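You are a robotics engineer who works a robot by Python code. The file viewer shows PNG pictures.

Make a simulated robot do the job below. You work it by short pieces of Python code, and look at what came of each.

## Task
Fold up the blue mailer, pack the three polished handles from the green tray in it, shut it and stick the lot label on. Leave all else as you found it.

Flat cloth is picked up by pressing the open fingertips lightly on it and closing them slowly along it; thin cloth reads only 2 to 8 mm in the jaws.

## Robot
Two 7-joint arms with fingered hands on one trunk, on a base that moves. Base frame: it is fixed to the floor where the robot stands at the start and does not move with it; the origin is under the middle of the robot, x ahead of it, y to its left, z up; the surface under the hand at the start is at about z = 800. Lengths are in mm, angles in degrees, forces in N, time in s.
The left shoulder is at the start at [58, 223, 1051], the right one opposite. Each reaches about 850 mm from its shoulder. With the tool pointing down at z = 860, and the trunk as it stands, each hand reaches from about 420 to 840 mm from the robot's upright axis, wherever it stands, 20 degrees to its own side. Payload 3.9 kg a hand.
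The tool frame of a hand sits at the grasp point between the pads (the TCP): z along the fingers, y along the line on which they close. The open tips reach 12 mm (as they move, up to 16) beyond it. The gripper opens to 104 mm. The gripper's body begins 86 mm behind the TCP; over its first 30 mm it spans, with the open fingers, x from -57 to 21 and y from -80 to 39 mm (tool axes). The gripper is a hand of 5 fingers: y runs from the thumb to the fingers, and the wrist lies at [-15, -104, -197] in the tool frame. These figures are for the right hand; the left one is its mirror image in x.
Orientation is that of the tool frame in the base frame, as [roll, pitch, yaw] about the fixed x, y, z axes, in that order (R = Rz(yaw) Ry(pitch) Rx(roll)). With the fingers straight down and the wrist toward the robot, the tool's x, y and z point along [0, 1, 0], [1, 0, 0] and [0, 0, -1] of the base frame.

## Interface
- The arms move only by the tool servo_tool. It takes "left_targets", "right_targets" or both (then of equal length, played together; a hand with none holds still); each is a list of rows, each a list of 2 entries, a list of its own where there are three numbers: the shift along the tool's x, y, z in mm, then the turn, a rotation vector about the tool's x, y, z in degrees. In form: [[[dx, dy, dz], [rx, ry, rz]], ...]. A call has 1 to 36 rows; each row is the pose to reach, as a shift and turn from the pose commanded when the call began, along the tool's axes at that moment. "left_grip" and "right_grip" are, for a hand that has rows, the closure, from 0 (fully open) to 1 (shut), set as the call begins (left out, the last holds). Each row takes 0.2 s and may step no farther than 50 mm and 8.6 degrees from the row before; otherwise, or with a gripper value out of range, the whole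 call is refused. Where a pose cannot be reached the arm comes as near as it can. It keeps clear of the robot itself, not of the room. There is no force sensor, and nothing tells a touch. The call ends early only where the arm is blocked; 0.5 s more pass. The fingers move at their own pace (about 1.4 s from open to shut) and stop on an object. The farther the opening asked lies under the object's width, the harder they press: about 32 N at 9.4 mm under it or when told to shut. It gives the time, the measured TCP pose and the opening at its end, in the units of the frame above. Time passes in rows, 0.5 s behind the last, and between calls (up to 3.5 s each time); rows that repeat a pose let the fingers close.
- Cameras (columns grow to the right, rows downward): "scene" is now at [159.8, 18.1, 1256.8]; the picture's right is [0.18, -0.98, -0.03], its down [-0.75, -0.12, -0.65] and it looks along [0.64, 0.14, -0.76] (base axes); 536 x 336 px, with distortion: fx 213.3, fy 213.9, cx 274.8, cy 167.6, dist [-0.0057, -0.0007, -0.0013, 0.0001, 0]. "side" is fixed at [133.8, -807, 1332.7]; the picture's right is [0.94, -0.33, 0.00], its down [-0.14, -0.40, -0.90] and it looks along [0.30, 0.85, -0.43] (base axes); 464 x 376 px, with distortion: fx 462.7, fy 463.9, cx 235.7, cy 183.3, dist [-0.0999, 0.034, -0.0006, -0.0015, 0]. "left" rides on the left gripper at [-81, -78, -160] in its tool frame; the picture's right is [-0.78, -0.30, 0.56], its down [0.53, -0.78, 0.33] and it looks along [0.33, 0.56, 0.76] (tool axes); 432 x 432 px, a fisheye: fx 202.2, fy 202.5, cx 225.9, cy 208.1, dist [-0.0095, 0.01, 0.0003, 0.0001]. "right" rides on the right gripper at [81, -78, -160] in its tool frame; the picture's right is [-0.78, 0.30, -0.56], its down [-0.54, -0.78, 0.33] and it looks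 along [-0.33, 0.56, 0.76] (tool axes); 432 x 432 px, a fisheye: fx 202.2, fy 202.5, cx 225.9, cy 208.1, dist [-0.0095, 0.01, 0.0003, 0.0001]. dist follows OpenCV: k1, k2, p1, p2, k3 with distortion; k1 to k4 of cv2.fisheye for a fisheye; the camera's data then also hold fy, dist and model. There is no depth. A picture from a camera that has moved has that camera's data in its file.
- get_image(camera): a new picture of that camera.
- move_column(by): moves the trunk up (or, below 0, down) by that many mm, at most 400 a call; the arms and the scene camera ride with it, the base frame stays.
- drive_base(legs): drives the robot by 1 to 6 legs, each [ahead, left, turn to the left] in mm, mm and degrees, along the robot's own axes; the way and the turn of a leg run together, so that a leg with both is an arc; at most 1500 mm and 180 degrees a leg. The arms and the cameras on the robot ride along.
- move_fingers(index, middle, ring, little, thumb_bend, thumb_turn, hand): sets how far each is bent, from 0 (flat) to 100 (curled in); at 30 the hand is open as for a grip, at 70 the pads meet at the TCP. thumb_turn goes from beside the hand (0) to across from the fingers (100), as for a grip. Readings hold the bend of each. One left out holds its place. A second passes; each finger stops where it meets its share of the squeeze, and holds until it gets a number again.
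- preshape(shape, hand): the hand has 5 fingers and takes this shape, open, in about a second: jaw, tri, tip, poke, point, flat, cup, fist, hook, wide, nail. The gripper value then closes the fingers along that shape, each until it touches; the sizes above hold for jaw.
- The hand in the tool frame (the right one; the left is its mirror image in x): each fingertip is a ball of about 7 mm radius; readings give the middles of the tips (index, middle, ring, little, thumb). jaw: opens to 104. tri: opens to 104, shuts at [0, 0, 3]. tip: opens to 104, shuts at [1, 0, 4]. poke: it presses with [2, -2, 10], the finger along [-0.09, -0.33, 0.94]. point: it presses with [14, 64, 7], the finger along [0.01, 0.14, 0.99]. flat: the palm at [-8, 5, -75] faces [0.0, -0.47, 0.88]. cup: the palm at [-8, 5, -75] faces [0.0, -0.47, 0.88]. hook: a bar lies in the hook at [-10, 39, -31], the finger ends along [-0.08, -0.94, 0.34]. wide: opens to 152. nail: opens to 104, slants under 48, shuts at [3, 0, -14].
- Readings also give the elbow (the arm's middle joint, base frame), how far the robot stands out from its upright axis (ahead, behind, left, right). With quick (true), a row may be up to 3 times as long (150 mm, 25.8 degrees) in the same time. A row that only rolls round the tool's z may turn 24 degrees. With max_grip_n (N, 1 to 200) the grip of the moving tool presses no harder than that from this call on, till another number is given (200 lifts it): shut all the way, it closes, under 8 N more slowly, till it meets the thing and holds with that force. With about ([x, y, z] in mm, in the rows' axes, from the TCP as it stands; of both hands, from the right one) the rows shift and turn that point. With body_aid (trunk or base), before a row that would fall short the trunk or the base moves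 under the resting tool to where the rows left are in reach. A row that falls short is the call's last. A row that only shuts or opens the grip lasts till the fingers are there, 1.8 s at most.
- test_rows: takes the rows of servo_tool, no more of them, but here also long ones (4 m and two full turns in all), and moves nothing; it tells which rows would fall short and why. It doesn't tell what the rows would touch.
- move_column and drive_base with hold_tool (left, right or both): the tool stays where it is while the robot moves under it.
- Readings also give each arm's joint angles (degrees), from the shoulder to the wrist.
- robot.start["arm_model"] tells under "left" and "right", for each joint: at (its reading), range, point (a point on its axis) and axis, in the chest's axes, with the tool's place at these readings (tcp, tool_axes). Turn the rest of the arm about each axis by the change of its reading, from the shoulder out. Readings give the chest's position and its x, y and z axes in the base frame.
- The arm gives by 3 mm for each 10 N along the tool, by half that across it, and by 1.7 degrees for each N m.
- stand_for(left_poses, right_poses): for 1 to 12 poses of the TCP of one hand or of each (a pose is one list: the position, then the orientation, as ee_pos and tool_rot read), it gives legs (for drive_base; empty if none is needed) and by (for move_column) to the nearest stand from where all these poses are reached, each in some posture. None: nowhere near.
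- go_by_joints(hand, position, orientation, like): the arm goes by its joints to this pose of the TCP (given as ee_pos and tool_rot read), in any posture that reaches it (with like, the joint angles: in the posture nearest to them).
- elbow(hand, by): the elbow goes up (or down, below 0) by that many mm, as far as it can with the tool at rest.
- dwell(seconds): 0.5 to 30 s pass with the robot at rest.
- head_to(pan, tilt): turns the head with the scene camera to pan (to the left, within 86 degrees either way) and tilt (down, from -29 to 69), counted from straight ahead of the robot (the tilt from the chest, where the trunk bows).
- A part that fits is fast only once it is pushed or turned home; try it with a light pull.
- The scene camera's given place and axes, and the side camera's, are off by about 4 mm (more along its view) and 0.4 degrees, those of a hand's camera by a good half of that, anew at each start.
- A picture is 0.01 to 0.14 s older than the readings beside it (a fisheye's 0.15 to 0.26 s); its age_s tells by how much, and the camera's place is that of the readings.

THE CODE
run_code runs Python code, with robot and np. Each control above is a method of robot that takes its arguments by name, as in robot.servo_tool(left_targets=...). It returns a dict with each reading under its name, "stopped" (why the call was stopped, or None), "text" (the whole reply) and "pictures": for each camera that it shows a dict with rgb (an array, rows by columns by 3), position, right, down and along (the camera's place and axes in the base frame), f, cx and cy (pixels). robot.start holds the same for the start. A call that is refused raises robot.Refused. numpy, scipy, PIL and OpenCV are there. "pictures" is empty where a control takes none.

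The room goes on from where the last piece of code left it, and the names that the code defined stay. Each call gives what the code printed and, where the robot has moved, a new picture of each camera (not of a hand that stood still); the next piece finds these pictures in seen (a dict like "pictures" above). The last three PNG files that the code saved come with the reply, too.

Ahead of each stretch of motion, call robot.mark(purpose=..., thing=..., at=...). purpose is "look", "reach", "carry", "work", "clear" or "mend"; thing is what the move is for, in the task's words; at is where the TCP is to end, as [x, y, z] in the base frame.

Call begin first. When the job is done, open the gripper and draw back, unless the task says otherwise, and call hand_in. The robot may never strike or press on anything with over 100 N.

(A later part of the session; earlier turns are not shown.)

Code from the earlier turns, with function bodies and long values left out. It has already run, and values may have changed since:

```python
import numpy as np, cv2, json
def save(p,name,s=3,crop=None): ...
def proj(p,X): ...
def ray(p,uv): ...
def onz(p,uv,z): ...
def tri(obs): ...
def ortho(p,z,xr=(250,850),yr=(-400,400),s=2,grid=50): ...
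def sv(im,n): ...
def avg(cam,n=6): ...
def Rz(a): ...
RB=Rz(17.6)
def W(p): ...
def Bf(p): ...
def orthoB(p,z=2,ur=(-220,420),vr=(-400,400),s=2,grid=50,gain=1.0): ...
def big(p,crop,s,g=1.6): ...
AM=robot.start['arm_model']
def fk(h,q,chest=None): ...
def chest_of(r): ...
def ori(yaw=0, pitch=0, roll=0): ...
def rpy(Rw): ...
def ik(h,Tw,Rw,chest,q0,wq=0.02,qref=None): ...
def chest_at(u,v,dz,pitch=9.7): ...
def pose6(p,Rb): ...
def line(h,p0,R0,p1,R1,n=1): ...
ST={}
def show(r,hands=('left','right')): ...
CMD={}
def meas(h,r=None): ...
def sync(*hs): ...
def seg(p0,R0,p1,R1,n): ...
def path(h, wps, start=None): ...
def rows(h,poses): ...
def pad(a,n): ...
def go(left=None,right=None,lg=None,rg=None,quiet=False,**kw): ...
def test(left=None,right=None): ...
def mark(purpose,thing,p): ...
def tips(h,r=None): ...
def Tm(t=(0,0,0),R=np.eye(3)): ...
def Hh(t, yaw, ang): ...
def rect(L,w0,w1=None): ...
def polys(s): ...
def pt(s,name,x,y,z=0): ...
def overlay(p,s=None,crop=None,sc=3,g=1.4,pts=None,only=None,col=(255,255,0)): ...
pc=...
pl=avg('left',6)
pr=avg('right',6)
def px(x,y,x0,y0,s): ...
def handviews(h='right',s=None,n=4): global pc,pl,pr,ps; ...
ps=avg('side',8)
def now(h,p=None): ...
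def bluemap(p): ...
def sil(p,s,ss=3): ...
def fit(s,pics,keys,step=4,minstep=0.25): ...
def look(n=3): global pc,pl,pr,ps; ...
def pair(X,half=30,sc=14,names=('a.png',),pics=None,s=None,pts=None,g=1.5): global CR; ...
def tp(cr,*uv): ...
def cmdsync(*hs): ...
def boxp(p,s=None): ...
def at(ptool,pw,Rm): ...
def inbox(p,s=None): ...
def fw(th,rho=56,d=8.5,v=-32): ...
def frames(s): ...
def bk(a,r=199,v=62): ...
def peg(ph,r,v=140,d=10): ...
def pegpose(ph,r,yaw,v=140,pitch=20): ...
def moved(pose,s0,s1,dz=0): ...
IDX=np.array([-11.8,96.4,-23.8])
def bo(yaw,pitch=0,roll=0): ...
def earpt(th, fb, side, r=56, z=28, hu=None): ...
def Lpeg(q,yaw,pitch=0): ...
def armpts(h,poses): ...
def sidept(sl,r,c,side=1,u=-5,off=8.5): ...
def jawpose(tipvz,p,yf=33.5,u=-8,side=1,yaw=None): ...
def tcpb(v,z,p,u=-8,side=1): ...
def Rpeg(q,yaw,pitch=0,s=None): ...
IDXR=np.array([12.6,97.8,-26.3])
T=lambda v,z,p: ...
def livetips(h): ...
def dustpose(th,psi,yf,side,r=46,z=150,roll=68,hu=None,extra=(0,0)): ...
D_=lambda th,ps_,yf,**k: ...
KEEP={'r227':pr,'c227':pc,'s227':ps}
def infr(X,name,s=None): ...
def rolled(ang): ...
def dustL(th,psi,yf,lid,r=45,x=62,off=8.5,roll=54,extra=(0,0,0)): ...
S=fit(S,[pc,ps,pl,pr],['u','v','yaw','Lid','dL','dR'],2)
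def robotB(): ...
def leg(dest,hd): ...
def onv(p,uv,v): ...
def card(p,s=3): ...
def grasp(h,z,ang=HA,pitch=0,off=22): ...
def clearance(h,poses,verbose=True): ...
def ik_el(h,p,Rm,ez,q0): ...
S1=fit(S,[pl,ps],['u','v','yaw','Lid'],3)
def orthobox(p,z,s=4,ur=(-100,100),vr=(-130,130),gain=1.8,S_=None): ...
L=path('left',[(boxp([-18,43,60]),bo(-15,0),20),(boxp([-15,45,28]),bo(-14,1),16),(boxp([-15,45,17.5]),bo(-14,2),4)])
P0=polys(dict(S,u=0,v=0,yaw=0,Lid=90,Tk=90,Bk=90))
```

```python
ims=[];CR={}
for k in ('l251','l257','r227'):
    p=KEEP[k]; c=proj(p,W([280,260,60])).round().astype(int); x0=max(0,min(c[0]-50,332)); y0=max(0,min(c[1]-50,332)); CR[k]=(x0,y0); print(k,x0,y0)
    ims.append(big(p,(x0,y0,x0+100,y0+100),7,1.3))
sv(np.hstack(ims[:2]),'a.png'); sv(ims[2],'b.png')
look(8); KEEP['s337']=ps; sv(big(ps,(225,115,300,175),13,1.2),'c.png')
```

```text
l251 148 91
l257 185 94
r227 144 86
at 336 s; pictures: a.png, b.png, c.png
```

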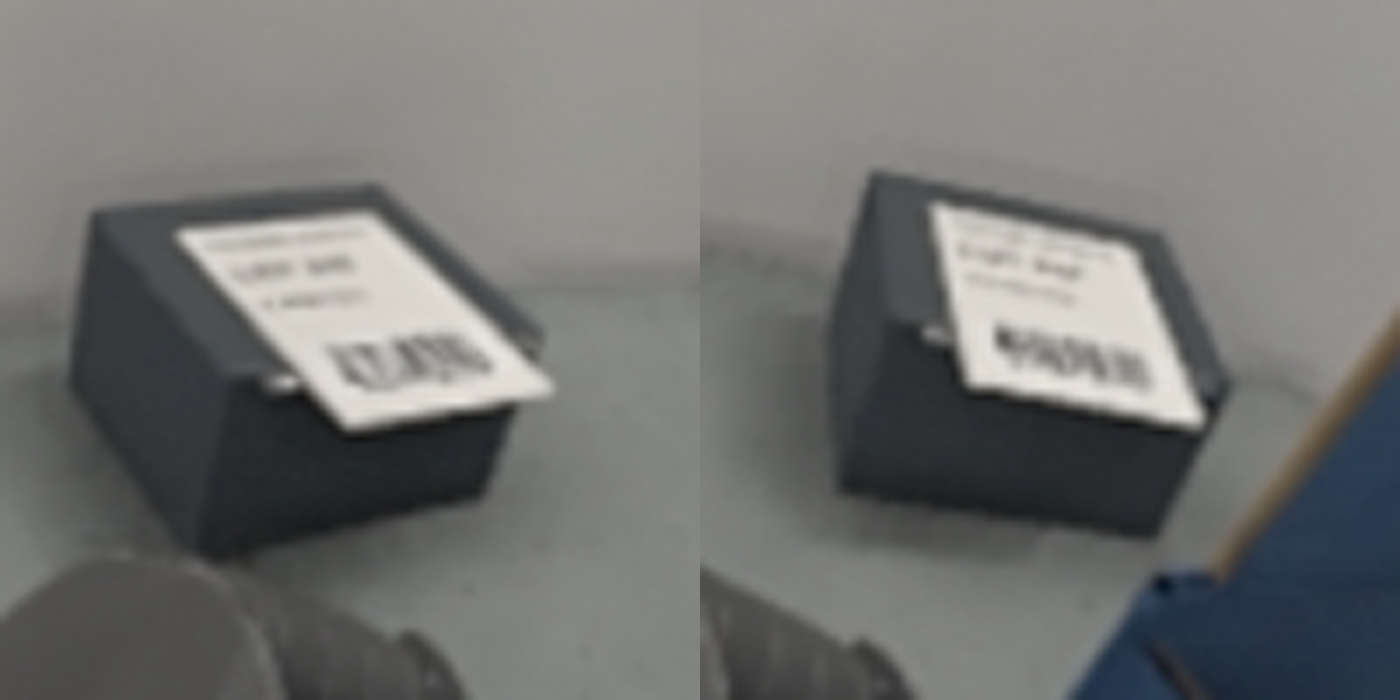

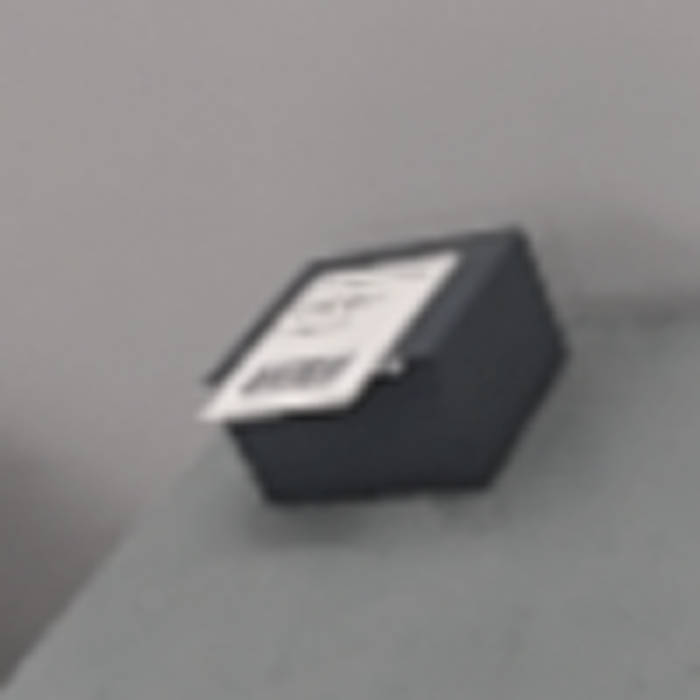

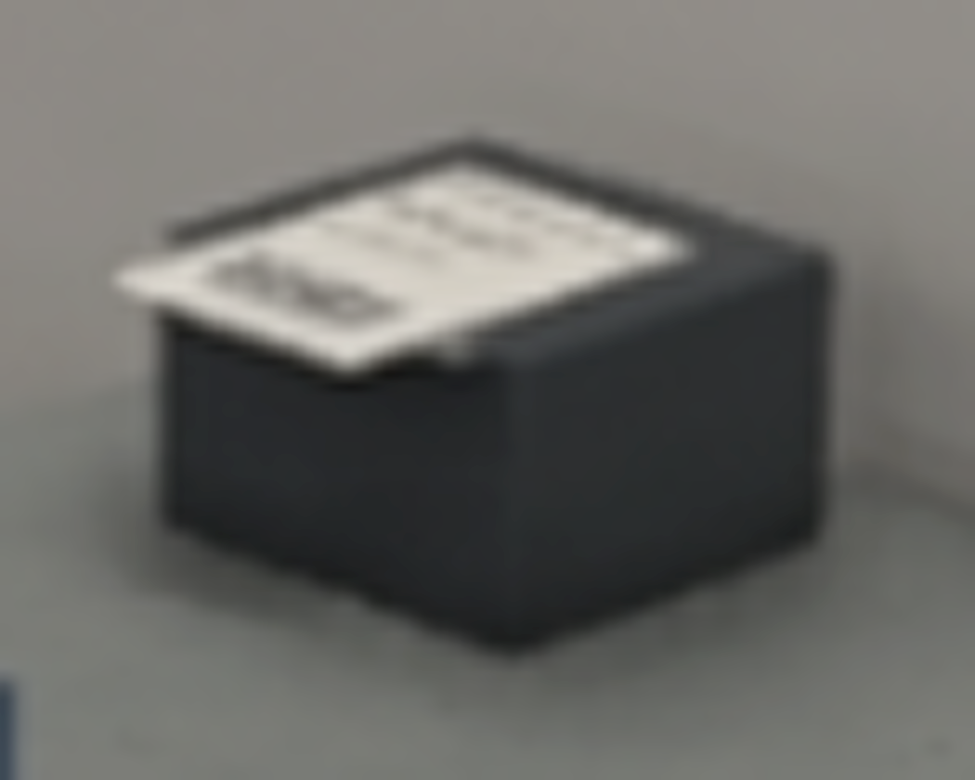

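```python
obs={'nl':[(345,433),(968-700,388),(197,419),(108,282)],'nr':[(557,391),(1207-700,428),(350,409),(345,374)],'fl':[(177,231),(930-700,202),(333,270),(462,160)],'fr':[(372,210),(1130-700,244),(462,251),(698,245)],
     'dtl':[(232,375),(885-700,322),(203,381),(163,237)],'dtr':[(545,335),(1232-700,380),(437,358),(510,350)],'dfr':[(381,182),(1163-700,230),(524,226),(833,256)],'dbr':[(484,495),(1160-700,538),(492,487),(512,658)]}
LB={}
for n,o in obs.items():
    ob=[(KEEP[k],px(*xy,*CR[k],7)) for k,xy in zip(('l251','l257','r227'),o)]+[(KEEP['s337'],px(*o[3],225,115,13))]
    X,res=tri(ob); LB[n]=Bf(X); print(n,Bf(X).round(1),np.array(res).tolist())
c=np.mean([LB[k] for k in('nl','nr','fl','fr')],0); d=(LB['fl']+LB['fr']-LB['nl']-LB['nr'])/2
print(c.round(1),np.linalg.norm(d).round(1),np.degrees(np.arctan2(d[1],d[0])).round(1),np.linalg.norm(LB['nl']-LB['nr']).round(1), inbox((LB['nl']+LB['nr'])/2).round(0))
```

```text
nl [218.1 294.5  74.7] [[-0.1, 1.0], [-0.1, 0.7], [0.0, -0.7], [0.2, -0.5]]
nr [226.1 217.9  74.2] [[-0.2, 2.1], [-0.2, 1.9], [-0.0, -2.2], [0.3, -0.8]]
fl [335.4 304.5  76. ] [[-0.7, 0.7], [0.8, 1.1], [-1.4, -0.6], [1.1, 0.1]]
fr [340.6 229.5  77. ] [[-0.6, 1.3], [0.4, 1.4], [-0.3, -1.3], [0.3, -0.8]]
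dtl [250.4 317.3  73. ] [[-1.0, 1.8], [1.0, 0.4], [0.1, -0.7], [-0.0, -0.6]]
dtr [261.5 201.5  73.6] [[-0.5, 1.1], [0.3, 2.1], [-1.2, -2.4], [0.7, 0.2]]
dfr [367.3 212.1  74.2] [[-0.5, 1.4], [0.2, 1.6], [-0.3, -1.5], [0.3, -0.9]]
dbr [262.9 200.6   3.3] [[-0.1, 1.2], [-0.2, 1.6], [-0.0, -1.3], [0.5, -0.9]]
[280.  261.6  75.5] 116.4 5.4 77.0 [268. -46.  74.]
at 336 s; pictures: none, as the robot has not moved
```

```python
def chest_at(dest,hd,dz=0):
    c,C=chest_of(ST); p,h=robotB(); Rr=Rz(hd-h); p0=W(np.r_[p,0]); p1=W(np.r_[dest,0])
    return Rr@(c-p0)+p1+[0,0,dz], Rr@C
def tuckpt(phi,beta,s,off=8.5):
    f=np.radians(phi); t=np.radians(phi-beta)
    e=np.array([76-149*np.cos(f),71.5+149*np.sin(f)]); d=np.array([-np.cos(t),np.sin(t)]); n=np.array([np.sin(t),np.cos(t)])
    return e+s*d+off*n
PT={'left':np.array([-14,63,0.]),'right':np.array([14,63,0.])}
def ptpose(h,q,yaw,pitch,roll=0):
    Rm=bo(yaw,pitch,roll); return at(PT[h],boxp(q),Rm),Rm
def workposes(h,yaw,v=0):
    out=[]
    for phi,beta,pit in [(79,-5,0),(60,5,0),(30,12,5),(0,12,10),(3,60,15),(16,90,15),(27,106,15),(18,104,15)]:
        q=tuckpt(phi,beta,40); out.append(ptpose(h,[q[0],v,q[1]],yaw,pit))
    out.append(ptpose(h,[-55,v,80],yaw,10)); return out
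def steady(h):
    sg=1 if h=='right' else -1
    return [(boxp([91,-sg*20,45]),bo(sg*86,10))]
def evalposes(h,poses,ch,q0):
    res=[];q=np.array(q0,float)
    for p,Rm in poses:
        q,err,mg=ik(h,W(p),RB@Rm,ch,q,qref=q0); T,A,pts=fk(h,q,ch); res.append((err,mg,q.round(0),Bf(pts[3]).round(0),Bf(pts[5]).round(0)))
    return res
qL0=[10,40,10,110,60,-70,0]; qR0=[10,40,-10,110,60,-70,20]
print(AM['right']['at'],AM['right']['range'])
lab=[(np.array([236,257.5,73.]),ori(5.4,45))]
for dest,hd in [((-500,60),0),((-540,40),0),((-560,0),0),((-520,60),15),((-560,20),20),((-520,0),10),((-500,-20),10),((-540,-40),5)]:
    ch=chest_at(dest,hd); line=f'{dest} {hd}: '
    for hw,hs,yw in (('left','right',-15),('left','right',0),('right','left',15),('right','left',0)):
        rw=evalposes(hw,workposes(hw,yw),ch,qL0 if hw=='left' else qR0)
        line+=f'\n    {hw} yaw{yw} err {max(r_[0] for r_ in rw):.0f} mg {min(r_[1] for r_ in rw):.0f} wrist-axis {min(np.linalg.norm(r_[4][:2]-dest) for r_ in rw):.0f} elbow z {min(r_[3][2] for r_ in rw):.0f}'
    for hs in('right','left'):
        rs=evalposes(hs,steady(hs),ch,qL0 if hs=='left' else qR0)[0]; rl=evalposes(hs,lab,ch,qL0 if hs=='left' else qR0)[0]
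        line+=f'\n    steady {hs} err {rs[0]:.0f} mg {rs[1]:.0f} q {rs[2]} | label err {rl[0]:.0f} q {rl[2]}'
    print(line)
```

```text
[124.87, 10.32, -74.02, 100.7, -99.11, 105.48, -92.39] [[-66.0, 170.0], [-23.0, 147.0], [-147.0, 147.0], [2.0, 144.0], [-164.0, 164.0], [-115.0, 115.0], [-172.0, 172.0]]
(-500, 60) 0: 
    left yaw-15 err 46 mg 3 wrist-axis 179 elbow z 165
    left yaw0 err 20 mg 3 wrist-axis 162 elbow z 321
    right yaw15 err 0 mg 3 wrist-axis 206 elbow z 17
    right yaw0 err 0 mg 3 wrist-axis 170 elbow z 13
    steady right err 6 mg 3 q [ 79. -20. -55.   9.  96. -76. -88.] | label err 39 q [ 72. -20. -90.  28. -21. -39. 104.]
    steady left err 0 mg 30 q [ 39.  27. -13.  85.  70. -85. -49.] | label err 0 q [ 39. -12.  12.  71. -11. -22.  -6.]
(-540, 40) 0: 
    left yaw-15 err 33 mg 3 wrist-axis 233 elbow z 11
    left yaw0 err 7 mg 3 wrist-axis 207 elbow z 254
    right yaw15 err 0 mg 5 wrist-axis 243 elbow z 25
    right yaw0 err 0 mg 3 wrist-axis 212 elbow z 22
    steady right err 36 mg 3 q [ 81. -20. -76.   9. 118. -68. -89.] | label err 76 q [ 74. -20. -90.  24. -22. -32. 106.]
    steady left err 0 mg 29 q [ 46.  24. -12.  72.  68. -86. -56.] | label err 0 q [ 48. -10.  17.  57.  -7. -16. -11.]
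(-560, 0) 0: 
    left yaw-15 err 31 mg 3 wrist-axis 278 elbow z 14
    left yaw0 err 12 mg 3 wrist-axis 243 elbow z 135
    right yaw15 err 0 mg 6 wrist-axis 264 elbow z 34
    right yaw0 err 0 mg 3 wrist-axis 240 elbow z 35
    steady right err 61 mg 3 q [ 82. -20. -89.  13. 130. -59. -87.] | label err 113 q [ 74. -20. -90.  25. -22. -30. 107.]
    steady left err 0 mg 27 q [ 51.  25.  -9.  61.  68. -88. -64.] | label err 0 q [ 52.  -3.  15.  47.   3. -13. -16.]
(-520, 60) 15: 
    left yaw-15 err 1 mg 3 wrist-axis 203 elbow z 10
    left yaw0 err 0 mg 3 wrist-axis 181 elbow z 212
    right yaw15 err 2 mg 3 wrist-axis 226 elbow z 19
    right yaw0 err 0 mg 3 wrist-axis 190 elbow z 17
    steady right err 0 mg 23 q [ 64.  -0. -26.  43.  68. -85. -72.] | label err 0 q [ 70. -13. -69.  21. -35. -42. 100.]
    steady left err 0 mg 29 q [ 55.   6. -20.  60.  63. -85. -61.] | label err 0 q [ 55. -20.   7.  37. -33.  -7.  16.]
(-560, 20) 20: 
    left yaw-15 err 0 mg 3 wrist-axis 259 elbow z 12
    left yaw0 err 0 mg 3 wrist-axis 234 elbow z 19
    right yaw15 err 0 mg 3 wrist-axis 263 elbow z 24
    right yaw0 err 0 mg 3 wrist-axis 235 elbow z 21
    steady right err 2 mg 6 q [ 79.  -5. -21.   8.  66. -77. -87.] | label err 28 q [ 73. -15. -61.   7. -45. -33. 106.]
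    steady left err 1 mg 9 q [ 78.  -5.  -7.  11.  52. -78. -86.] | label err 35 q [ 74. -14. -68.   7. -73. -11. 135.]
(-520, 0) 10: 
    left yaw-15 err 31 mg 3 wrist-axis 248 elbow z 13
    left yaw0 err 12 mg 3 wrist-axis 210 elbow z 142
    right yaw15 err 0 mg 3 wrist-axis 224 elbow z 20
    right yaw0 err 0 mg 3 wrist-axis 202 elbow z 22
    steady right err 11 mg 5 q [ 79. -17. -33.   7.  75. -72. -86.] | label err 47 q [ 74. -20. -90.  18. -19. -38. 106.]
    steady left err 0 mg 26 q [ 53.  16. -15.  62.  67. -89. -64.] | label err 0 q [ 51. -11.   9.  48.   3. -13. -17.]
(-500, -20) 10: 
    left yaw-15 err 50 mg 3 wrist-axis 255 elbow z 17
    left yaw0 err 31 mg 3 wrist-axis 207 elbow z 126
    right yaw15 err 0 mg 3 wrist-axis 208 elbow z 19
    right yaw0 err 0 mg 3 wrist-axis 191 elbow z 31
    steady right err 6 mg 3 q [ 79. -20. -24.   8.  65. -72. -84.] | label err 48 q [ 73. -20. -90.  22. -18. -41. 105.]
    steady left err 0 mg 25 q [ 50.  20. -14.  66.  69. -90. -63.] | label err 0 q [ 46.  -7.   4.  56.   6. -17. -14.]
(-540, -40) 5: 
    left yaw-15 err 36 mg 3 wrist-axis 298 elbow z 19
    left yaw0 err 24 mg 3 wrist-axis 252 elbow z 13
    right yaw15 err 0 mg 6 wrist-axis 251 elbow z 33
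    right yaw0 err 0 mg 3 wrist-axis 236 elbow z 38
    steady right err 49 mg 3 q [ 82. -20. -87.  12. 129. -59. -84.] | label err 104 q [ 74. -20. -90.  24. -20. -33. 106.]
    steady left err 0 mg 25 q [ 54.  23. -10.  56.  68. -90. -69.] | label err 0 q [ 52.  -0.   6.  46.  12. -13. -17.]
at 336 s; pictures: none, as the robot has not moved
```

```python
PT={'left':np.array([-2.6,0.3,3.4]),'right':np.array([2.6,0.3,3.4])}
def workposes(h,yaw,v=0):
    out=[ptpose(h,[45,v,305],yaw,28)]
    for phi,beta,s,pit in [(79,-5,52,25),(60,5,50,27),(30,12,47,30),(1,14,44,33),(4,60,39,40),(23,90,37,42),(29,107,35,42),(18,104,35,44)]:
        q=tuckpt(phi,beta,s); out.append(ptpose(h,[q[0],v,q[1]],yaw,pit))
    out.append(ptpose(h,[-55,v,80],yaw,25)); return out
for dest,hd in [((-560,0),0),((-560,-40),0),((-540,-20),-5),((-560,20),-8)]:
    ch=chest_at(dest,hd); print(dest,hd)
    for yw in (10,25):
        rw=evalposes('right',workposes('right',yw),ch,[30,50,-30,120,40,-80,40])
        print('  yaw',yw)
        for r_ in rw[0:2]+rw[3:6]+rw[8:]: print('    ',round(r_[0]),round(r_[1]),r_[2],r_[3],r_[4],round(np.linalg.norm(r_[4][:2]-dest)))
    rs=evalposes('left',steady('left')+lab+[(boxp([-50,-19,95]),bo(0,50))],ch,qL0)
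    for r_ in rs: print('  L ',round(r_[0]),round(r_[1]),r_[2],r_[3],r_[4])
```

```text
(-560, 0) 0
  yaw 10
     0 9 [ 79. -14. -52.  78.  19. -74.  38.] [-228. -132.  268.] [-155.  111.  433.] 420
     0 9 [ 76. -14. -52.  75.  18. -73.  36.] [-234. -127.  252.] [-144.  117.  408.] 432
     0 20 [ 49.  -3. -63. 114.  -3. -84.  45.] [-296. -188.  116.] [-290.   60.  290.] 277
     0 25 [ 32.   2. -67. 113. -19. -69.  46.] [-374. -218.   52.] [-317.   49.  184.] 248
     0 26 [ 26.   3. -65. 108. -30. -55.  49.] [-402. -222.   37.] [-312.   49.  141.] 253
     0 24 [ 29.   1. -64. 106. -30. -53.  49.] [-388. -212.   45.] [-293.   54.  155.] 272
     0 20 [ 44.  -3. -63.  99.  -4. -71.  43.] [-318. -187.   95.] [-243.   80.  218.] 327
  yaw 25
     0 13 [ 77. -10. -48.  76.  34. -66.  21.] [-225. -150.  260.] [-122.   76.  433.] 445
     0 12 [ 75. -11. -49.  74.  34. -65.  19.] [-229. -147.  249.] [-112.   83.  408.] 456
     0 26 [ 49.   3. -58. 114.  14. -71.  32.] [-293. -222.  116.] [-256.   24.  290.] 305
     0 30 [ 33.   7. -61. 114.   0. -55.  30.] [-369. -249.   55.] [-281.   11.  184.] 279
     0 30 [ 26.   7. -58. 109.  -6. -41.  28.] [-402. -247.   38.] [-275.    8.  141.] 285
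     0 28 [ 29.   5. -56. 106.  -5. -38.  27.] [-388. -236.   45.] [-255.   13.  155.] 305
     0 24 [ 45.   1. -59.  99.  13. -60.  27.] [-311. -214.   99.] [-210.   46.  218.] 353
  L  0 27 [ 51.  25.  -9.  61.  68. -88. -64.] [-303.  357.  149.] [-11. 387. 221.]
  L  0 20 [ 52.  -3.  15.  47.   3. -13. -16.] [-278.  210.  135.] [ 22. 252. 139.]
  L  0 20 [  1.   4. -27. 124. -61. -57.  52.] [-535.  239.   10.] [-295.  108.  142.]
(-560, -40) 0
  yaw 10
     0 3 [ 81. -20. -53.  69.  17. -71.  39.] [-238. -137.  280.] [-155.  111.  433.] 432
     0 3 [ 79. -20. -55.  66.  18. -70.  39.] [-240. -137.  272.] [-144.  117.  408.] 445
     0 14 [ 51.  -9. -65. 107.  -5. -83.  47.] [-294. -195.  126.] [-290.   60.  290.] 288
     0 19 [ 34.  -4. -70. 106. -21. -69.  49.] [-363. -224.   61.] [-317.   49.  184.] 259
     0 20 [ 30.  -3. -69. 101. -32. -57.  53.] [-387. -230.   47.] [-312.   49.  141.] 263
     0 19 [ 32.  -4. -67.  99. -33. -54.  54.] [-372. -221.   56.] [-293.   54.  155.] 283
     0 14 [ 46.  -9. -65.  92.  -6. -70.  45.] [-314. -193.  106.] [-243.   80.  218.] 339
  yaw 25
     0 7 [ 80. -16. -49.  68.  32. -62.  22.] [-231. -159.  276.] [-122.   76.  433.] 453
     0 6 [ 77. -17. -49.  65.  32. -62.  19.] [-236. -153.  263.] [-112.   83.  408.] 465
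     0 20 [ 51.  -3. -60. 108.  10. -70.  34.] [-290. -227.  123.] [-256.   24.  290.] 311
     0 24 [ 34.   1. -63. 108.  -3. -56.  32.] [-361. -253.   60.] [-281.   11.  184.] 284
     0 24 [ 28.   1. -60. 103. -10. -41.  31.] [-394. -252.   42.] [-275.    8.  141.] 289
     0 22 [ 30.  -1. -58. 100.  -9. -38.  30.] [-381. -241.   49.] [-255.   13.  155.] 310
     0 18 [ 47.  -5. -61.  93.  11. -59.  29.] [-307. -219.  106.] [-210.   46.  218.] 360
  L  0 25 [ 53.  27.  -7.  56.  69. -90. -69.] [-302.  329.  161.] [-11. 387. 221.]
  L  0 27 [ 52.   4.   9.  45.  12. -13. -17.] [-277.  207.  137.] [ 22. 252. 139.]
  L  0 3 [ -7. -20.  -4. 127. -45. -30.  21.] [-575.   69.   32.] [-295.  108.  142.]
(-540, -20) -5
  yaw 10
     0 3 [ 82. -20. -58.  73.  21. -72.  42.] [-227. -145.  288.] [-155.  111.  433.] 407
     0 3 [ 80. -20. -60.  71.  22. -70.  42.] [-229. -143.  278.] [-144.  117.  408.] 419
     0 13 [ 49. -10. -68. 110.  -5. -83.  45.] [-296. -190.  119.] [-290.   60.  290.] 262
     0 19 [ 32.  -4. -72. 109. -21. -68.  46.] [-374. -218.   53.] [-317.   49.  184.] 233
     0 20 [ 26.  -3. -71. 104. -31. -55.  49.] [-401. -222.   39.] [-312.   49.  141.] 238
     0 18 [ 29.  -5. -69. 102. -32. -53.  50.] [-386. -213.   47.] [-293.   54.  155.] 258
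     0 13 [ 44. -10. -67.  96.  -6. -70.  43.] [-318. -188.   98.] [-243.   80.  218.] 313
  yaw 25
     0 5 [ 78. -18. -50.  72.  32. -64.  21.] [-228. -154.  266.] [-122.   76.  433.] 429
     0 4 [ 76. -19. -51.  70.  32. -64.  19.] [-232. -150.  255.] [-112.   83.  408.] 440
     0 18 [ 50.  -5. -62. 111.  12. -71.  32.] [-293. -223.  117.] [-256.   24.  290.] 287
     0 24 [ 33.   1. -66. 111.  -2. -56.  30.] [-369. -248.   54.] [-281.   11.  184.] 261
     0 24 [ 26.   1. -63. 106.  -7. -41.  28.] [-402. -246.   37.] [-275.    8.  141.] 266
     0 22 [ 29.  -1. -61. 103.  -6. -38.  27.] [-388. -236.   44.] [-255.   13.  155.] 287
     0 17 [ 45.  -6. -63.  96.  12. -59.  27.] [-311. -215.  100.] [-210.   46.  218.] 337
  L  0 27 [ 41.  34.  -4.  72.  74. -88. -61.] [-300.  365.  134.] [-11. 387. 221.]
  L  0 27 [ 43.   4.  13.  63.   5. -20.  -9.] [-275.  209.   96.] [ 22. 252. 139.]
  L  0 12 [ -6.  10. -23. 132. -61. -60.  55.] [-529.  254.   16.] [-295.  108.  142.]
(-560, 20) -8
  yaw 10
     0 3 [ 78. -20. -52.  74.  21. -71.  34.] [-257. -122.  269.] [-155.  111.  433.] 415
     0 3 [ 76. -20. -53.  71.  21. -69.  33.] [-260. -120.  258.] [-144.  117.  408.] 427
     0 17 [ 49.  -6. -65. 112.   0. -80.  41.] [-325. -186.  116.] [-290.   60.  290.] 273
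     0 23 [ 32.  -0. -68. 111. -15. -64.  41.] [-406. -208.   51.] [-317.   49.  184.] 245
     0 23 [ 25.   0. -65. 106. -25. -50.  42.] [-439. -205.   35.] [-312.   49.  141.] 250
     0 21 [ 28.  -2. -64. 104. -25. -47.  43.] [-424. -194.   42.] [-293.   54.  155.] 269
     0 16 [ 44.  -7. -65.  97.  -1. -67.  39.] [-346. -178.   96.] [-243.   80.  218.] 323
  yaw 25
     0 6 [ 78. -17. -48.  71.  37. -63.  15.] [-253. -140.  266.] [-122.   76.  433.] 442
     0 6 [ 76. -17. -49.  68.  37. -62.  13.] [-257. -135.  255.] [-112.   83.  408.] 452
     0 22 [ 50.  -1. -60. 111.  18. -67.  28.] [-322. -217.  119.] [-256.   24.  290.] 304
     0 28 [ 34.   5. -63. 111.   6. -52.  25.] [-397. -240.   59.] [-281.   11.  184.] 279
     0 28 [ 28.   5. -61. 106.   2. -38.  22.] [-425. -236.   43.] [-275.    8.  141.] 285
     0 26 [ 31.   3. -59. 103.   3. -35.  22.] [-409. -226.   50.] [-255.   13.  155.] 305
     0 20 [ 46.  -3. -62.  96.  18. -57.  22.] [-337. -205.  103.] [-210.   46.  218.] 351
  L  0 29 [ 41.  33.  -5.  73.  72. -86. -57.] [-300.  389.  132.] [-11. 387. 221.]
  L  0 24 [ 45.   1.  18.  61.  -3. -19.  -8.] [-276.  215.  103.] [ 22. 252. 139.]
  L  0 16 [  1.  12. -30. 128. -64. -69.  58.] [-496.  297.   15.] [-295.  108.  142.]
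at 336 s; pictures: none, as the robot has not moved
```

```python
DEST,HD=(-560,0),3
pb,hb=robotB(); 
def rob(p,pb=pb,hb=hb): return np.r_[Rz(hb)[:2,:2]@np.array(p[:2],float)+pb,p[2]]
Lx=path('left',[(boxp([-16,45,42]),bo(-14,2),12),(boxp([-28,40,85]),bo(-15,2),24),(boxp([-50,42,122]),bo(-17),26),(boxp([-85,95,130]),bo(-20),34),(boxp([-85,165,130]),bo(-27),36),(boxp([-45,212,125]),bo(-35),32)])
pR=rob([535,30,335]); RR=ori(hb+35,28)
Rx=path('right',[(rob([425,-215,170]),ori(hb+8,10),40),(rob([470,-130,315]),ori(hb+22,22),40),(pR,RR,42)])
print(len(Lx),len(Rx),pR.round(0)); test(left=Lx,right=Rx)
clearance('left',Lx); print(); clearance('right',Rx)
# along the drive
for wp in ([(-545,-165),-20],):
    pts=[(np.array(pb)+(np.array(wp[0])-pb)*t,hb+(wp[1]-hb)*t) for t in(0.33,0.66,1)]+[(np.array(wp[0])+(np.array(DEST)-wp[0])*t,wp[1]+(HD-wp[1])*t) for t in(0.33,0.66,1)]
    q=np.array(ST['left_joint angles'],float)
    for p_,R_ in Lx: q,_,_=ik('left',W(p_),RB@R_,chest_of(ST),q)
    for d,h in pts:
        ch=chest_at(d,h); q,err,mg=ik('left',W(Lx[-1][0]),RB@Lx[-1][1],ch,q); P=Bf(fk('left',q,ch)[2])
        print(d.round(0),round(h),q.round(0),round(err),round(mg),'elbow',P[3].round(0),'wrist',P[5].round(0),'R hand',rob([535,30,335],d,h).round(0))
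```

```text
13 13 [  -4. -548.  335.]
every row is in reach
left fingertips at the last pose, as now bent (base frame): [[188.0, 392.0, 920.0], [187.0, 409.0, 921.0], [185.0, 425.0, 925.0], [186.0, 440.0, 937.0], [151.0, 396.0, 922.0]]
right fingertips at the last pose, as now bent (base frame): [[640.0, -426.0, 1152.0], [646.0, -442.0, 1152.0], [650.0, -458.0, 1156.0], [651.0, -474.0, 1169.0], [565.0, -461.0, 1110.0]]
[-76. 242.  26.] [-35  20  85 107  60 -79 -21] err 0.0 elbow [-426.   96.  104.] arm-card 374.0 cam-card 484.0 arm-lid 78.0 cam-lid 148.0
[-76. 242.  34.] [-36  21  86 108  60 -80 -20] err 0.0 elbow [-425.  100.  106.] arm-card 374.0 cam-card 484.0 arm-lid 77.0 cam-lid 148.0
[-76. 242.  42.] [-36  21  87 108  61 -81 -19] err 0.0 elbow [-425.  103.  109.] arm-card 374.0 cam-card 485.0 arm-lid 76.0 cam-lid 149.0
[-81. 238.  64.] [-38  22  89 111  63 -83 -18] err 0.0 elbow [-426.  109.  116.] arm-card 374.0 cam-card 484.0 arm-lid 80.0 cam-lid 157.0
[-86. 233.  85.] [-39  23  92 113  65 -86 -16] err 0.0 elbow [-427.  115.  123.] arm-card 374.0 cam-card 483.0 arm-lid 84.0 cam-lid 168.0
[-96. 230. 104.] [-41  24  95 114  68 -89 -15] err 0.0 elbow [-431.  122.  132.] arm-card 374.0 cam-card 486.0 arm-lid 92.0 cam-lid 184.0
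[-107.  227.  122.] [-43  25  98 115  70 -92 -14] err 0.0 elbow [-433.  129.  142.] arm-card 374.0 cam-card 490.0 arm-lid 104.0 cam-lid 193.0
[-133.  246.  126.] [-45  23 102 112  74 -94 -20] err 0.0 elbow [-446.  127.  146.] arm-card 374.0 cam-card 517.0 arm-lid 108.0 cam-lid 212.0
[-158.  265.  130.] [-46  22 106 109  77 -95 -26] err 0.0 elbow [-457.  126.  152.] arm-card 374.0 cam-card 546.0 arm-lid 121.0 cam-lid 222.0
[-171.  297.  130.] [-48  24 108 100  80 -96 -35] err 0.0 elbow [-454.  137.  164.] arm-card 374.0 cam-card 587.0 arm-lid 125.0 cam-lid 217.0
[-183.  330.  130.] [-51  27 110  90  82 -97 -45] err 0.0 elbow [-448.  149.  179.] arm-card 374.0 cam-card 627.0 arm-lid 139.0 cam-lid 219.0
[-172.  359.  128.] [-53  32 110  79  83 -97 -53] err 0.0 elbow [-427.  167.  196.] arm-card 374.0 cam-card 658.0 arm-lid 138.0 cam-lid 208.0
[-162.  388.  125.] [-55  38 110  66  84 -98 -62] err 0.0 elbow [-402.  183.  218.] arm-card 374.0 cam-card 690.0 arm-lid 145.0 cam-lid 202.0

[-240. -703.   99.] [ 32  49 -28 134  35 -93  47] err 0.0 elbow [-596. -763.  151.] arm-card 182.0 cam-card 215.0 arm-lid 831.0 cam-lid 746.0
[-233. -700.  134.] [ 36  49 -26 136  38 -94  45] err 0.0 elbow [-586. -770.  161.] arm-card 198.0 cam-card 236.0 arm-lid 829.0 cam-lid 748.0
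[-227. -698.  170.] [ 41  49 -24 137  42 -95  43] err 0.0 elbow [-574. -777.  171.] arm-card 214.0 cam-card 257.0 arm-lid 829.0 cam-lid 752.0
[-210. -688.  199.] [ 46  46 -25 136  44 -97  42] err 0.0 elbow [-547. -780.  178.] arm-card 217.0 cam-card 265.0 arm-lid 820.0 cam-lid 748.0
[-193. -679.  228.] [ 52  43 -26 135  45 -98  40] err 0.0 elbow [-520. -781.  187.] arm-card 220.0 cam-card 272.0 arm-lid 813.0 cam-lid 744.0
[-177. -669.  257.] [ 57  40 -27 133  47 -98  39] err 0.0 elbow [-494. -781.  198.] arm-card 223.0 cam-card 279.0 arm-lid 807.0 cam-lid 742.0
[-160. -659.  286.] [ 62  37 -27 130  48 -98  37] err 0.0 elbow [-470. -779.  212.] arm-card 225.0 cam-card 285.0 arm-lid 802.0 cam-lid 741.0
[-144. -650.  315.] [ 67  34 -28 127  49 -98  35] err 0.0 elbow [-448. -777.  226.] arm-card 228.0 cam-card 293.0 arm-lid 798.0 cam-lid 742.0
[-116. -629.  319.] [ 68  30 -31 124  46 -96  35] err 0.0 elbow [-424. -766.  228.] arm-card 210.0 cam-card 277.0 arm-lid 776.0 cam-lid 722.0
[ -88. -609.  323.] [ 70  25 -34 120  44 -93  33] err 0.0 elbow [-402. -753.  230.] arm-card 193.0 cam-card 262.0 arm-lid 755.0 cam-lid 703.0
[ -60. -589.  327.] [ 71  21 -36 116  42 -90  32] err 0.0 elbow [-382. -740.  233.] arm-card 178.0 cam-card 247.0 arm-lid 735.0 cam-lid 685.0
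[ -32. -568.  331.] [ 72  18 -38 111  41 -86  30] err 0.0 elbow [-363. -726.  237.] arm-card 166.0 cam-card 233.0 arm-lid 716.0 cam-lid 667.0
[  -4. -548.  335.] [ 74  14 -40 106  39 -82  28] err 0.0 elbow [-345. -711.  241.] arm-card 157.0 cam-card 220.0 arm-lid 698.0 cam-lid 649.0
[-497. -249.] -28 [-49.  39. 102.  81.  83. -95. -51.] 0 17 elbow [-442.  223.  196.] wrist [-259.  429.  322.] R hand [ -11. -474.  335.]
[-521. -208.] -24 [-45.  41.  93.  92.  83. -92. -40.] 0 21 elbow [-475.  267.  184.] wrist [-259.  429.  322.] R hand [ -20. -398.  335.]
[-545. -165.] -20 [-41.  45.  83. 100.  81. -88. -30.] 0 25 elbow [-505.  319.  183.] wrist [-259.  429.  322.] R hand [ -32. -320.  335.]
[-550. -111.] -12 [-38.  53.  68. 110.  80. -81. -17.] 0 28 elbow [-532.  392.  196.] wrist [-259.  429.  322.] R hand [ -21. -196.  335.]
[-555.  -56.] -5 [-35.  67.  51. 116.  79. -69.  -2.] 0 28 elbow [-548.  475.  242.] wrist [-259.  429.  322.] R hand [-19. -71. 335.]
[-560    0] 3 [-45.  92.  44. 119.  79. -50.  17.] 0 21 elbow [-536.  551.  345.] wrist [-259.  429.  322.] R hand [-27.  58. 335.]
at 336 s; pictures: scene, side
```

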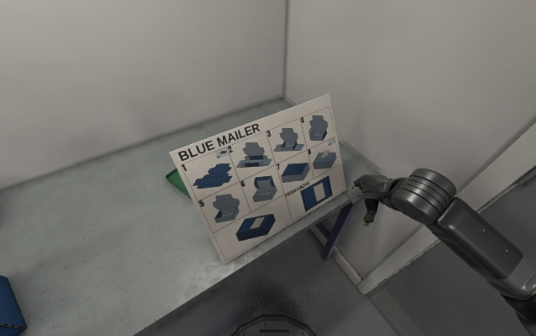

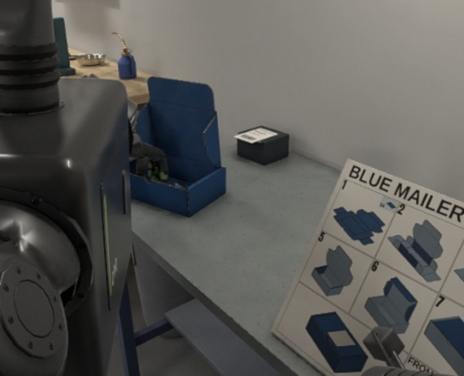

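```python
for q_,yw,pit in [([-45,212,125],-35,0),([-10,205,95],-25,10),([0,205,80],-20,15),([-30,205,80],-20,10),([10,205,60],-20,10)]:
    Lx=path('left',[(boxp([-16,45,42]),bo(-14,2),12),(boxp([-28,40,85]),bo(-15,2),24),(boxp([-50,42,122]),bo(-17,2),26),(boxp([-85,95,128]),bo(-18,4),34),(boxp([-85,165,125]),bo(-20,6),36),(boxp([-55,205,115]),bo(yw,pit),32),(boxp(q_),bo(yw,pit),32)])
    q=np.array(ST['left_joint angles'],float)
    for p_,R_ in Lx: q,err,mg=ik('left',W(p_),RB@R_,chest_of(ST),q)
    print(q_,yw,pit,q.round(0),round(err),round(mg),Bf(fk('left',q,chest_of(ST))[2])[[3,5]].round(0).tolist())
    for d,h in pts:
        ch=chest_at(d,h); q,err,mg=ik('left',W(Lx[-1][0]),RB@Lx[-1][1],ch,q); P=Bf(fk('left',q,ch)[2])
    print('   ',q.round(0),round(err),round(mg),'elbow',P[3].round(0),'wrist',P[5].round(0))
```

```text
[-45, 212, 125] -35 0 [-55.  38. 110.  66.  84. -97. -62.] 0 11 [[-403.0, 183.0, 218.0], [-259.0, 429.0, 322.0]]
    [-45.  92.  45. 119.  79. -50.  17.] 0 21 elbow [-536.  551.  345.] wrist [-259.  429.  322.]
[-10, 205, 95] -25 10 [-46.  35. 108.  68.  82. -87. -57.] 0 20 [[-396.0, 165.0, 177.0], [-262.0, 420.0, 271.0]]
    [ 10.  44.  12. 119.  47. -78.   6.] 0 25 elbow [-516.  458.  110.] wrist [-262.  420.  271.]
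[0, 205, 80] -20 15 [-41.  33. 108.  70.  80. -82. -56.] 0 25 [[-395.0, 150.0, 154.0], [-269.0, 411.0, 243.0]]
    [  9.  31.  17. 120.  37. -78.   0.] 0 24 elbow [-513.  399.   63.] wrist [-269.  411.  243.]
[-30, 205, 80] -20 10 [-44.  30. 108.  75.  79. -85. -53.] 0 22 [[-415.0, 147.0, 157.0], [-283.0, 401.0, 256.0]]
    [  7.  35.  16. 125.  39. -83.   6.] 0 19 elbow [-525.  419.   76.] wrist [-283.  401.  256.]
[10, 205, 60] -20 10 [-41.  35. 104.  67.  77. -81. -56.] 0 25 [[-385.0, 157.0, 161.0], [-245.0, 415.0, 236.0]]
    [ 12.  34.  13. 115.  37. -79.   2.] 0 29 elbow [-501.  411.   73.] wrist [-245.  415.  236.]
at 336 s; pictures: none, as the robot has not moved
```

```python
Lx=path('left',[(boxp([-16,45,42]),bo(-14,2),12),(boxp([-28,40,85]),bo(-15,2),24),(boxp([-50,42,122]),bo(-17,2),26),(boxp([-85,95,128]),bo(-18,4),34),(boxp([-85,165,125]),bo(-20,6),36),(boxp([-55,205,112]),bo(-24,9),32),(boxp([-10,205,95]),bo(-25,10),28)])
test(left=Lx,right=Rx)
mark('clear','blue mailer',boxp([-10,205,95]))
r=go(left=Lx,right=Rx)
look(3); KEEP['l340']=pl
sv(big(pl,(0,0,432,432),2.2),'a.png')
S1=fit(S,[pl,ps],['u','v','yaw','Lid','dL','dR'],3); print({k:round(S1[k],1) for k in('u','v','yaw','Lid','dL','dR')})
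```

```text
every row is in reach
left fingertips at the last pose, as now bent (base frame): [[221.0, 412.0, 893.0], [217.0, 428.0, 894.0], [212.0, 444.0, 898.0], [208.0, 458.0, 910.0], [184.0, 409.0, 889.0]]
right fingertips at the last pose, as now bent (base frame): [[640.0, -426.0, 1152.0], [646.0, -442.0, 1152.0], [650.0, -458.0, 1156.0], [651.0, -474.0, 1169.0], [565.0, -461.0, 1110.0]]
{'stopped': None, 'clock': 340.6, 'robot x, y, heading': [77.2, -344.5, -14.3], 'chest position': [63.9, -339.1, 1140.6], 'head pan, tilt': [0.0, 44.0]}
left B [-124.8  393.8   95.2] z [ 0.17 -0.02 -0.98] y [ 0.98 -0.08  0.18] gap 19.8 jaw q [-46  35 108  69  83 -87 -57] elbow [-397  165  175]
right B [  -5.7 -547.6  336.5] z [ 0.47  0.02 -0.88] y [0.88 0.05 0.47] gap 76.3 jaw q [ 74  14 -40 107  40 -83  28] elbow [-344 -712  244]
   left meas-cmd [ 1.9 -0.3  0.2] rot [-0.2 -0.1  0. ]
   right meas-cmd [-1.9  0.5  1.5] rot [-0.1  0.2 -0. ]
{'u': -47.0, 'v': 207.8, 'yaw': 20.1, 'Lid': 11, 'dL': 92.5, 'dR': 91.2}
at 341 s; pictures: scene, right, left, side, a.png
```

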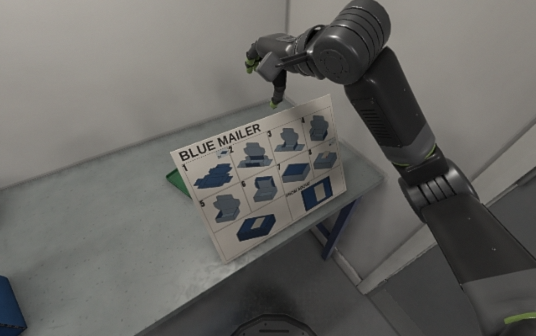

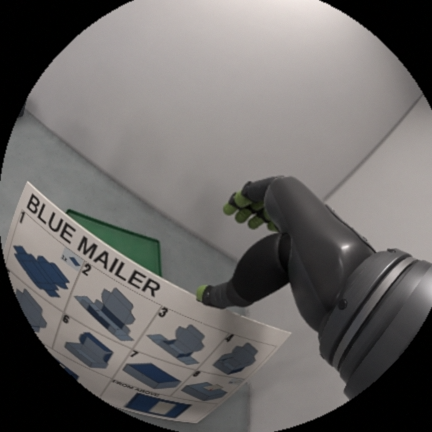

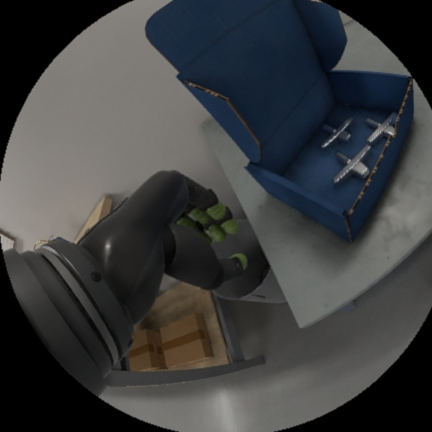

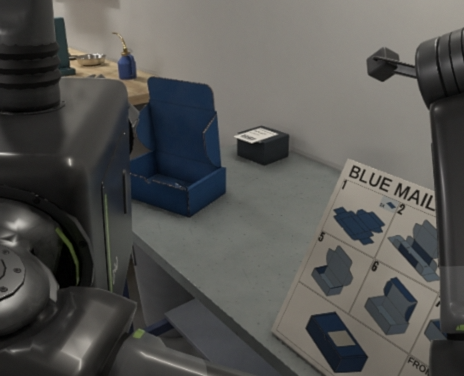

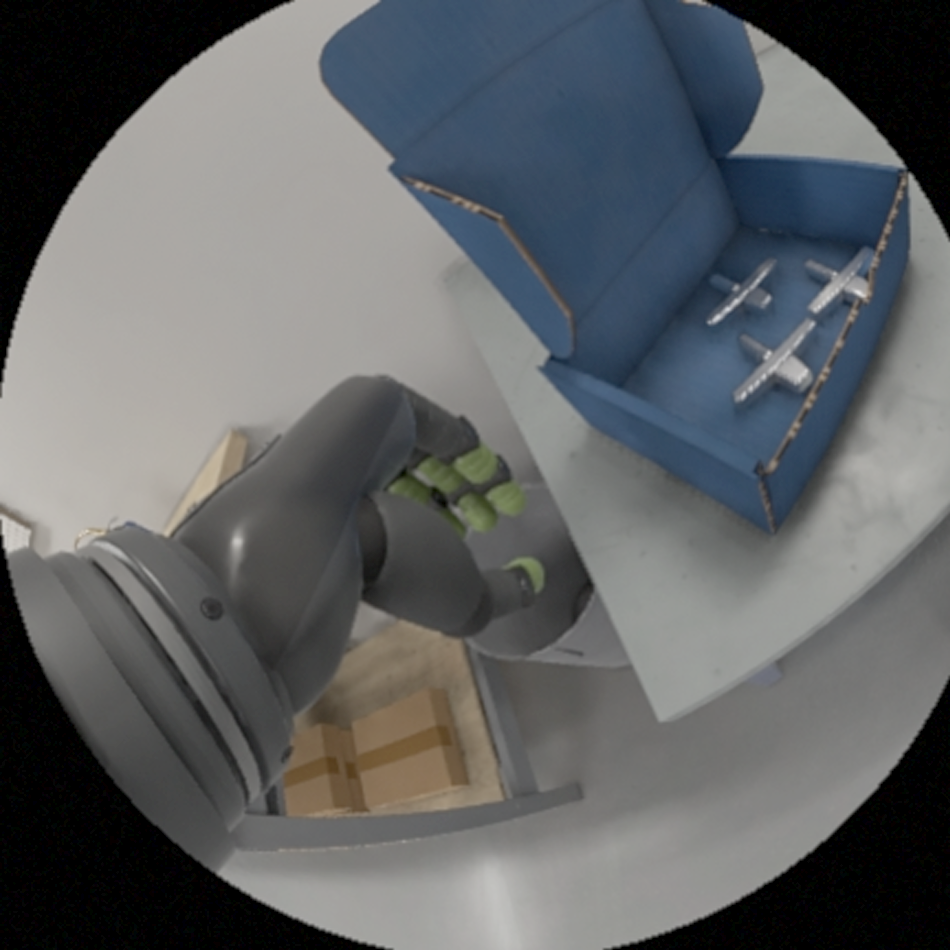

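```python
def leg2(p,h,dest,hd):
    th=np.radians(hd-h); d=np.array(dest,float)-p; a=np.radians(h)+th/2; k=1 if abs(th)<1e-6 else (th/2)/np.sin(th/2)
    return [round(float(k*(d[0]*np.cos(a)+d[1]*np.sin(a))),1),round(float(k*(-d[0]*np.sin(a)+d[1]*np.cos(a))),1),round(float(hd-h),1)]
pb,hb=robotB(); legs=[leg2(pb,hb,(-540,-165),-18),leg2(np.array([-540,-165.]),-18,DEST,HD)]; print(legs)
mark('reach','lid of the blue mailer',rob([535,30,335],np.array(DEST),HD))
r=robot.drive_base(legs=legs,hold_tool='left'); show(r); sync('left','right'); print(robotB())
print(r['text'][:400])
```

```text
[[-113.3, 86.4, 13.9], [-41.6, 161.9, 21.0]]
{'stopped': None, 'clock': 347.6, 'robot x, y, heading': [-94.6, -89.8, 20.3], 'chest position': [-102.1, -92.3, 1140.5], 'head pan, tilt': [0.0, 44.0]}
left B [-122.4  390.9   95.6] z [ 0.17 -0.01 -0.99] y [ 0.98 -0.08  0.17] gap 19.8 jaw q [  7  54   8 121  50 -71  15] elbow [-520  492  148]
right B [-24.   58.3 334.9] z [ 0.37  0.28 -0.88] y [0.7  0.54 0.47] gap 76.3 jaw q [ 74  14 -40 107  40 -83  28] elbow [-212 -270  240]
(array([-560.66184956,    3.91030077]), 2.6999999999999993)
clock: 347.6
left_ee_pos: [206.1, 411.6, 895.6]
left_tool_rot: [170.1, 0.1, 103.2]
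left_finger_gap: 19.8
left_shape: jaw
left_bend: [61.0, 62.0, 62.0, 62.0, 62.0, 100.0]
left_fingertips: [[-5.8, 18.3, 4.7], [11.1, 17.7, 4.4], [27.0, 18.0, -0.4], [41.9, 20.2, -12.0], [0.2, -19.3, 2.8]]
left_joint angles: [7.3, 53.6, 7.6, 121.1, 49.7, -71.2, 14.8]
left_elbow: [-203.5, 387.3, 948.2]
right_ee_pos: [40
at 348 s; pictures: scene, right, left, side
```

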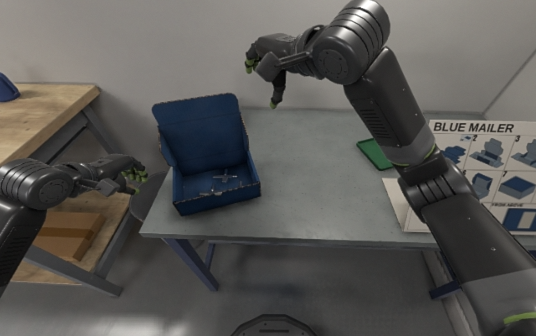

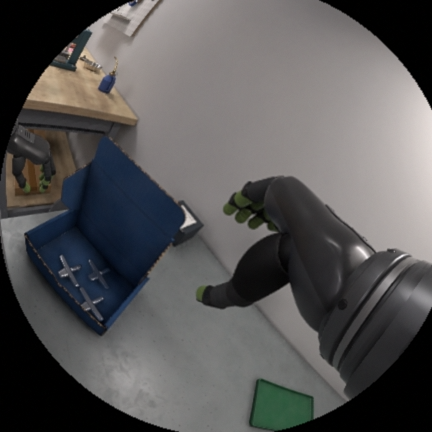

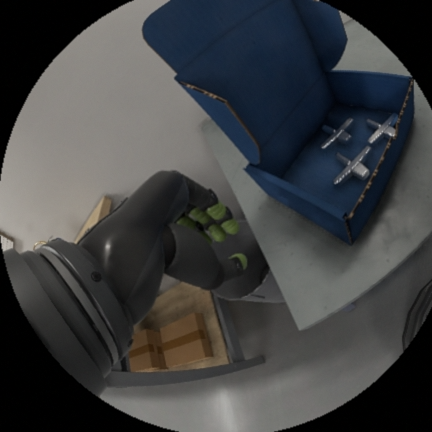

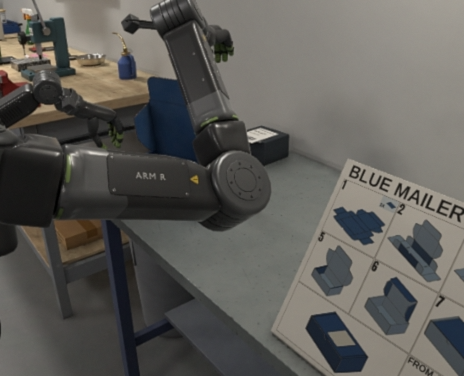

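```python
r=robot.preshape(shape='poke',hand='right'); show(r,('right',)); print(r['right_fingertips'],r['right_bend'])
look(4); KEEP['r349']=pr; KEEP['c349']=pc; KEEP['l349']=pl
for pics,n in (([pr],'r'),([pl],'l'),([pc],'c'),([pr,pl,pc],'all')):
    S1=fit(S,pics,['u','v','yaw','Lid'],3); print(n,{k:round(S1[k],1) for k in('u','v','yaw','Lid')})
S.update({k:round(S1[k],1) for k in('u','v','yaw','Lid')})
sv(overlay(pr,S,(0,120,300,360),3.6),'a.png'); sv(overlay(pl,S,(130,0,432,260),3.6),'b.png'); sv(overlay(pc,S,(130,80,290,230),6),'c.png')
```

```text
{'stopped': None, 'clock': 349.2, 'robot x, y, heading': [-94.5, -90.0, 20.3], 'chest position': [-101.6, -92.8, 1140.5], 'head pan, tilt': [0.0, 44.0]}
right B [-23.9  58.  334.9] z [ 0.37  0.28 -0.88] y [0.7  0.54 0.47] gap 0.0 poke q [ 74  14 -40 107  40 -83  28] elbow [-212 -270  240]
[[2.9, -4.6, 1.5], [-8.7, -2.9, -45.5], [-25.3, -7.2, -51.9], [-38.3, -8.9, -54.7], [16.8, 3.5, -35.8]] [72.0, 92.0, 93.0, 91.0, 100.0, 86.0]
r {'u': -44.4, 'v': 205.5, 'yaw': 20.7, 'Lid': 11}
l {'u': -47.0, 'v': 208.5, 'yaw': 20.5, 'Lid': 8}
c {'u': -45.9, 'v': 207.0, 'yaw': 19.0, 'Lid': 11}
all {'u': -45.5, 'v': 208.5, 'yaw': 20.3, 'Lid': 9.5}
at 349 s; pictures: scene, right, side, a.png, b.png, c.png
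```

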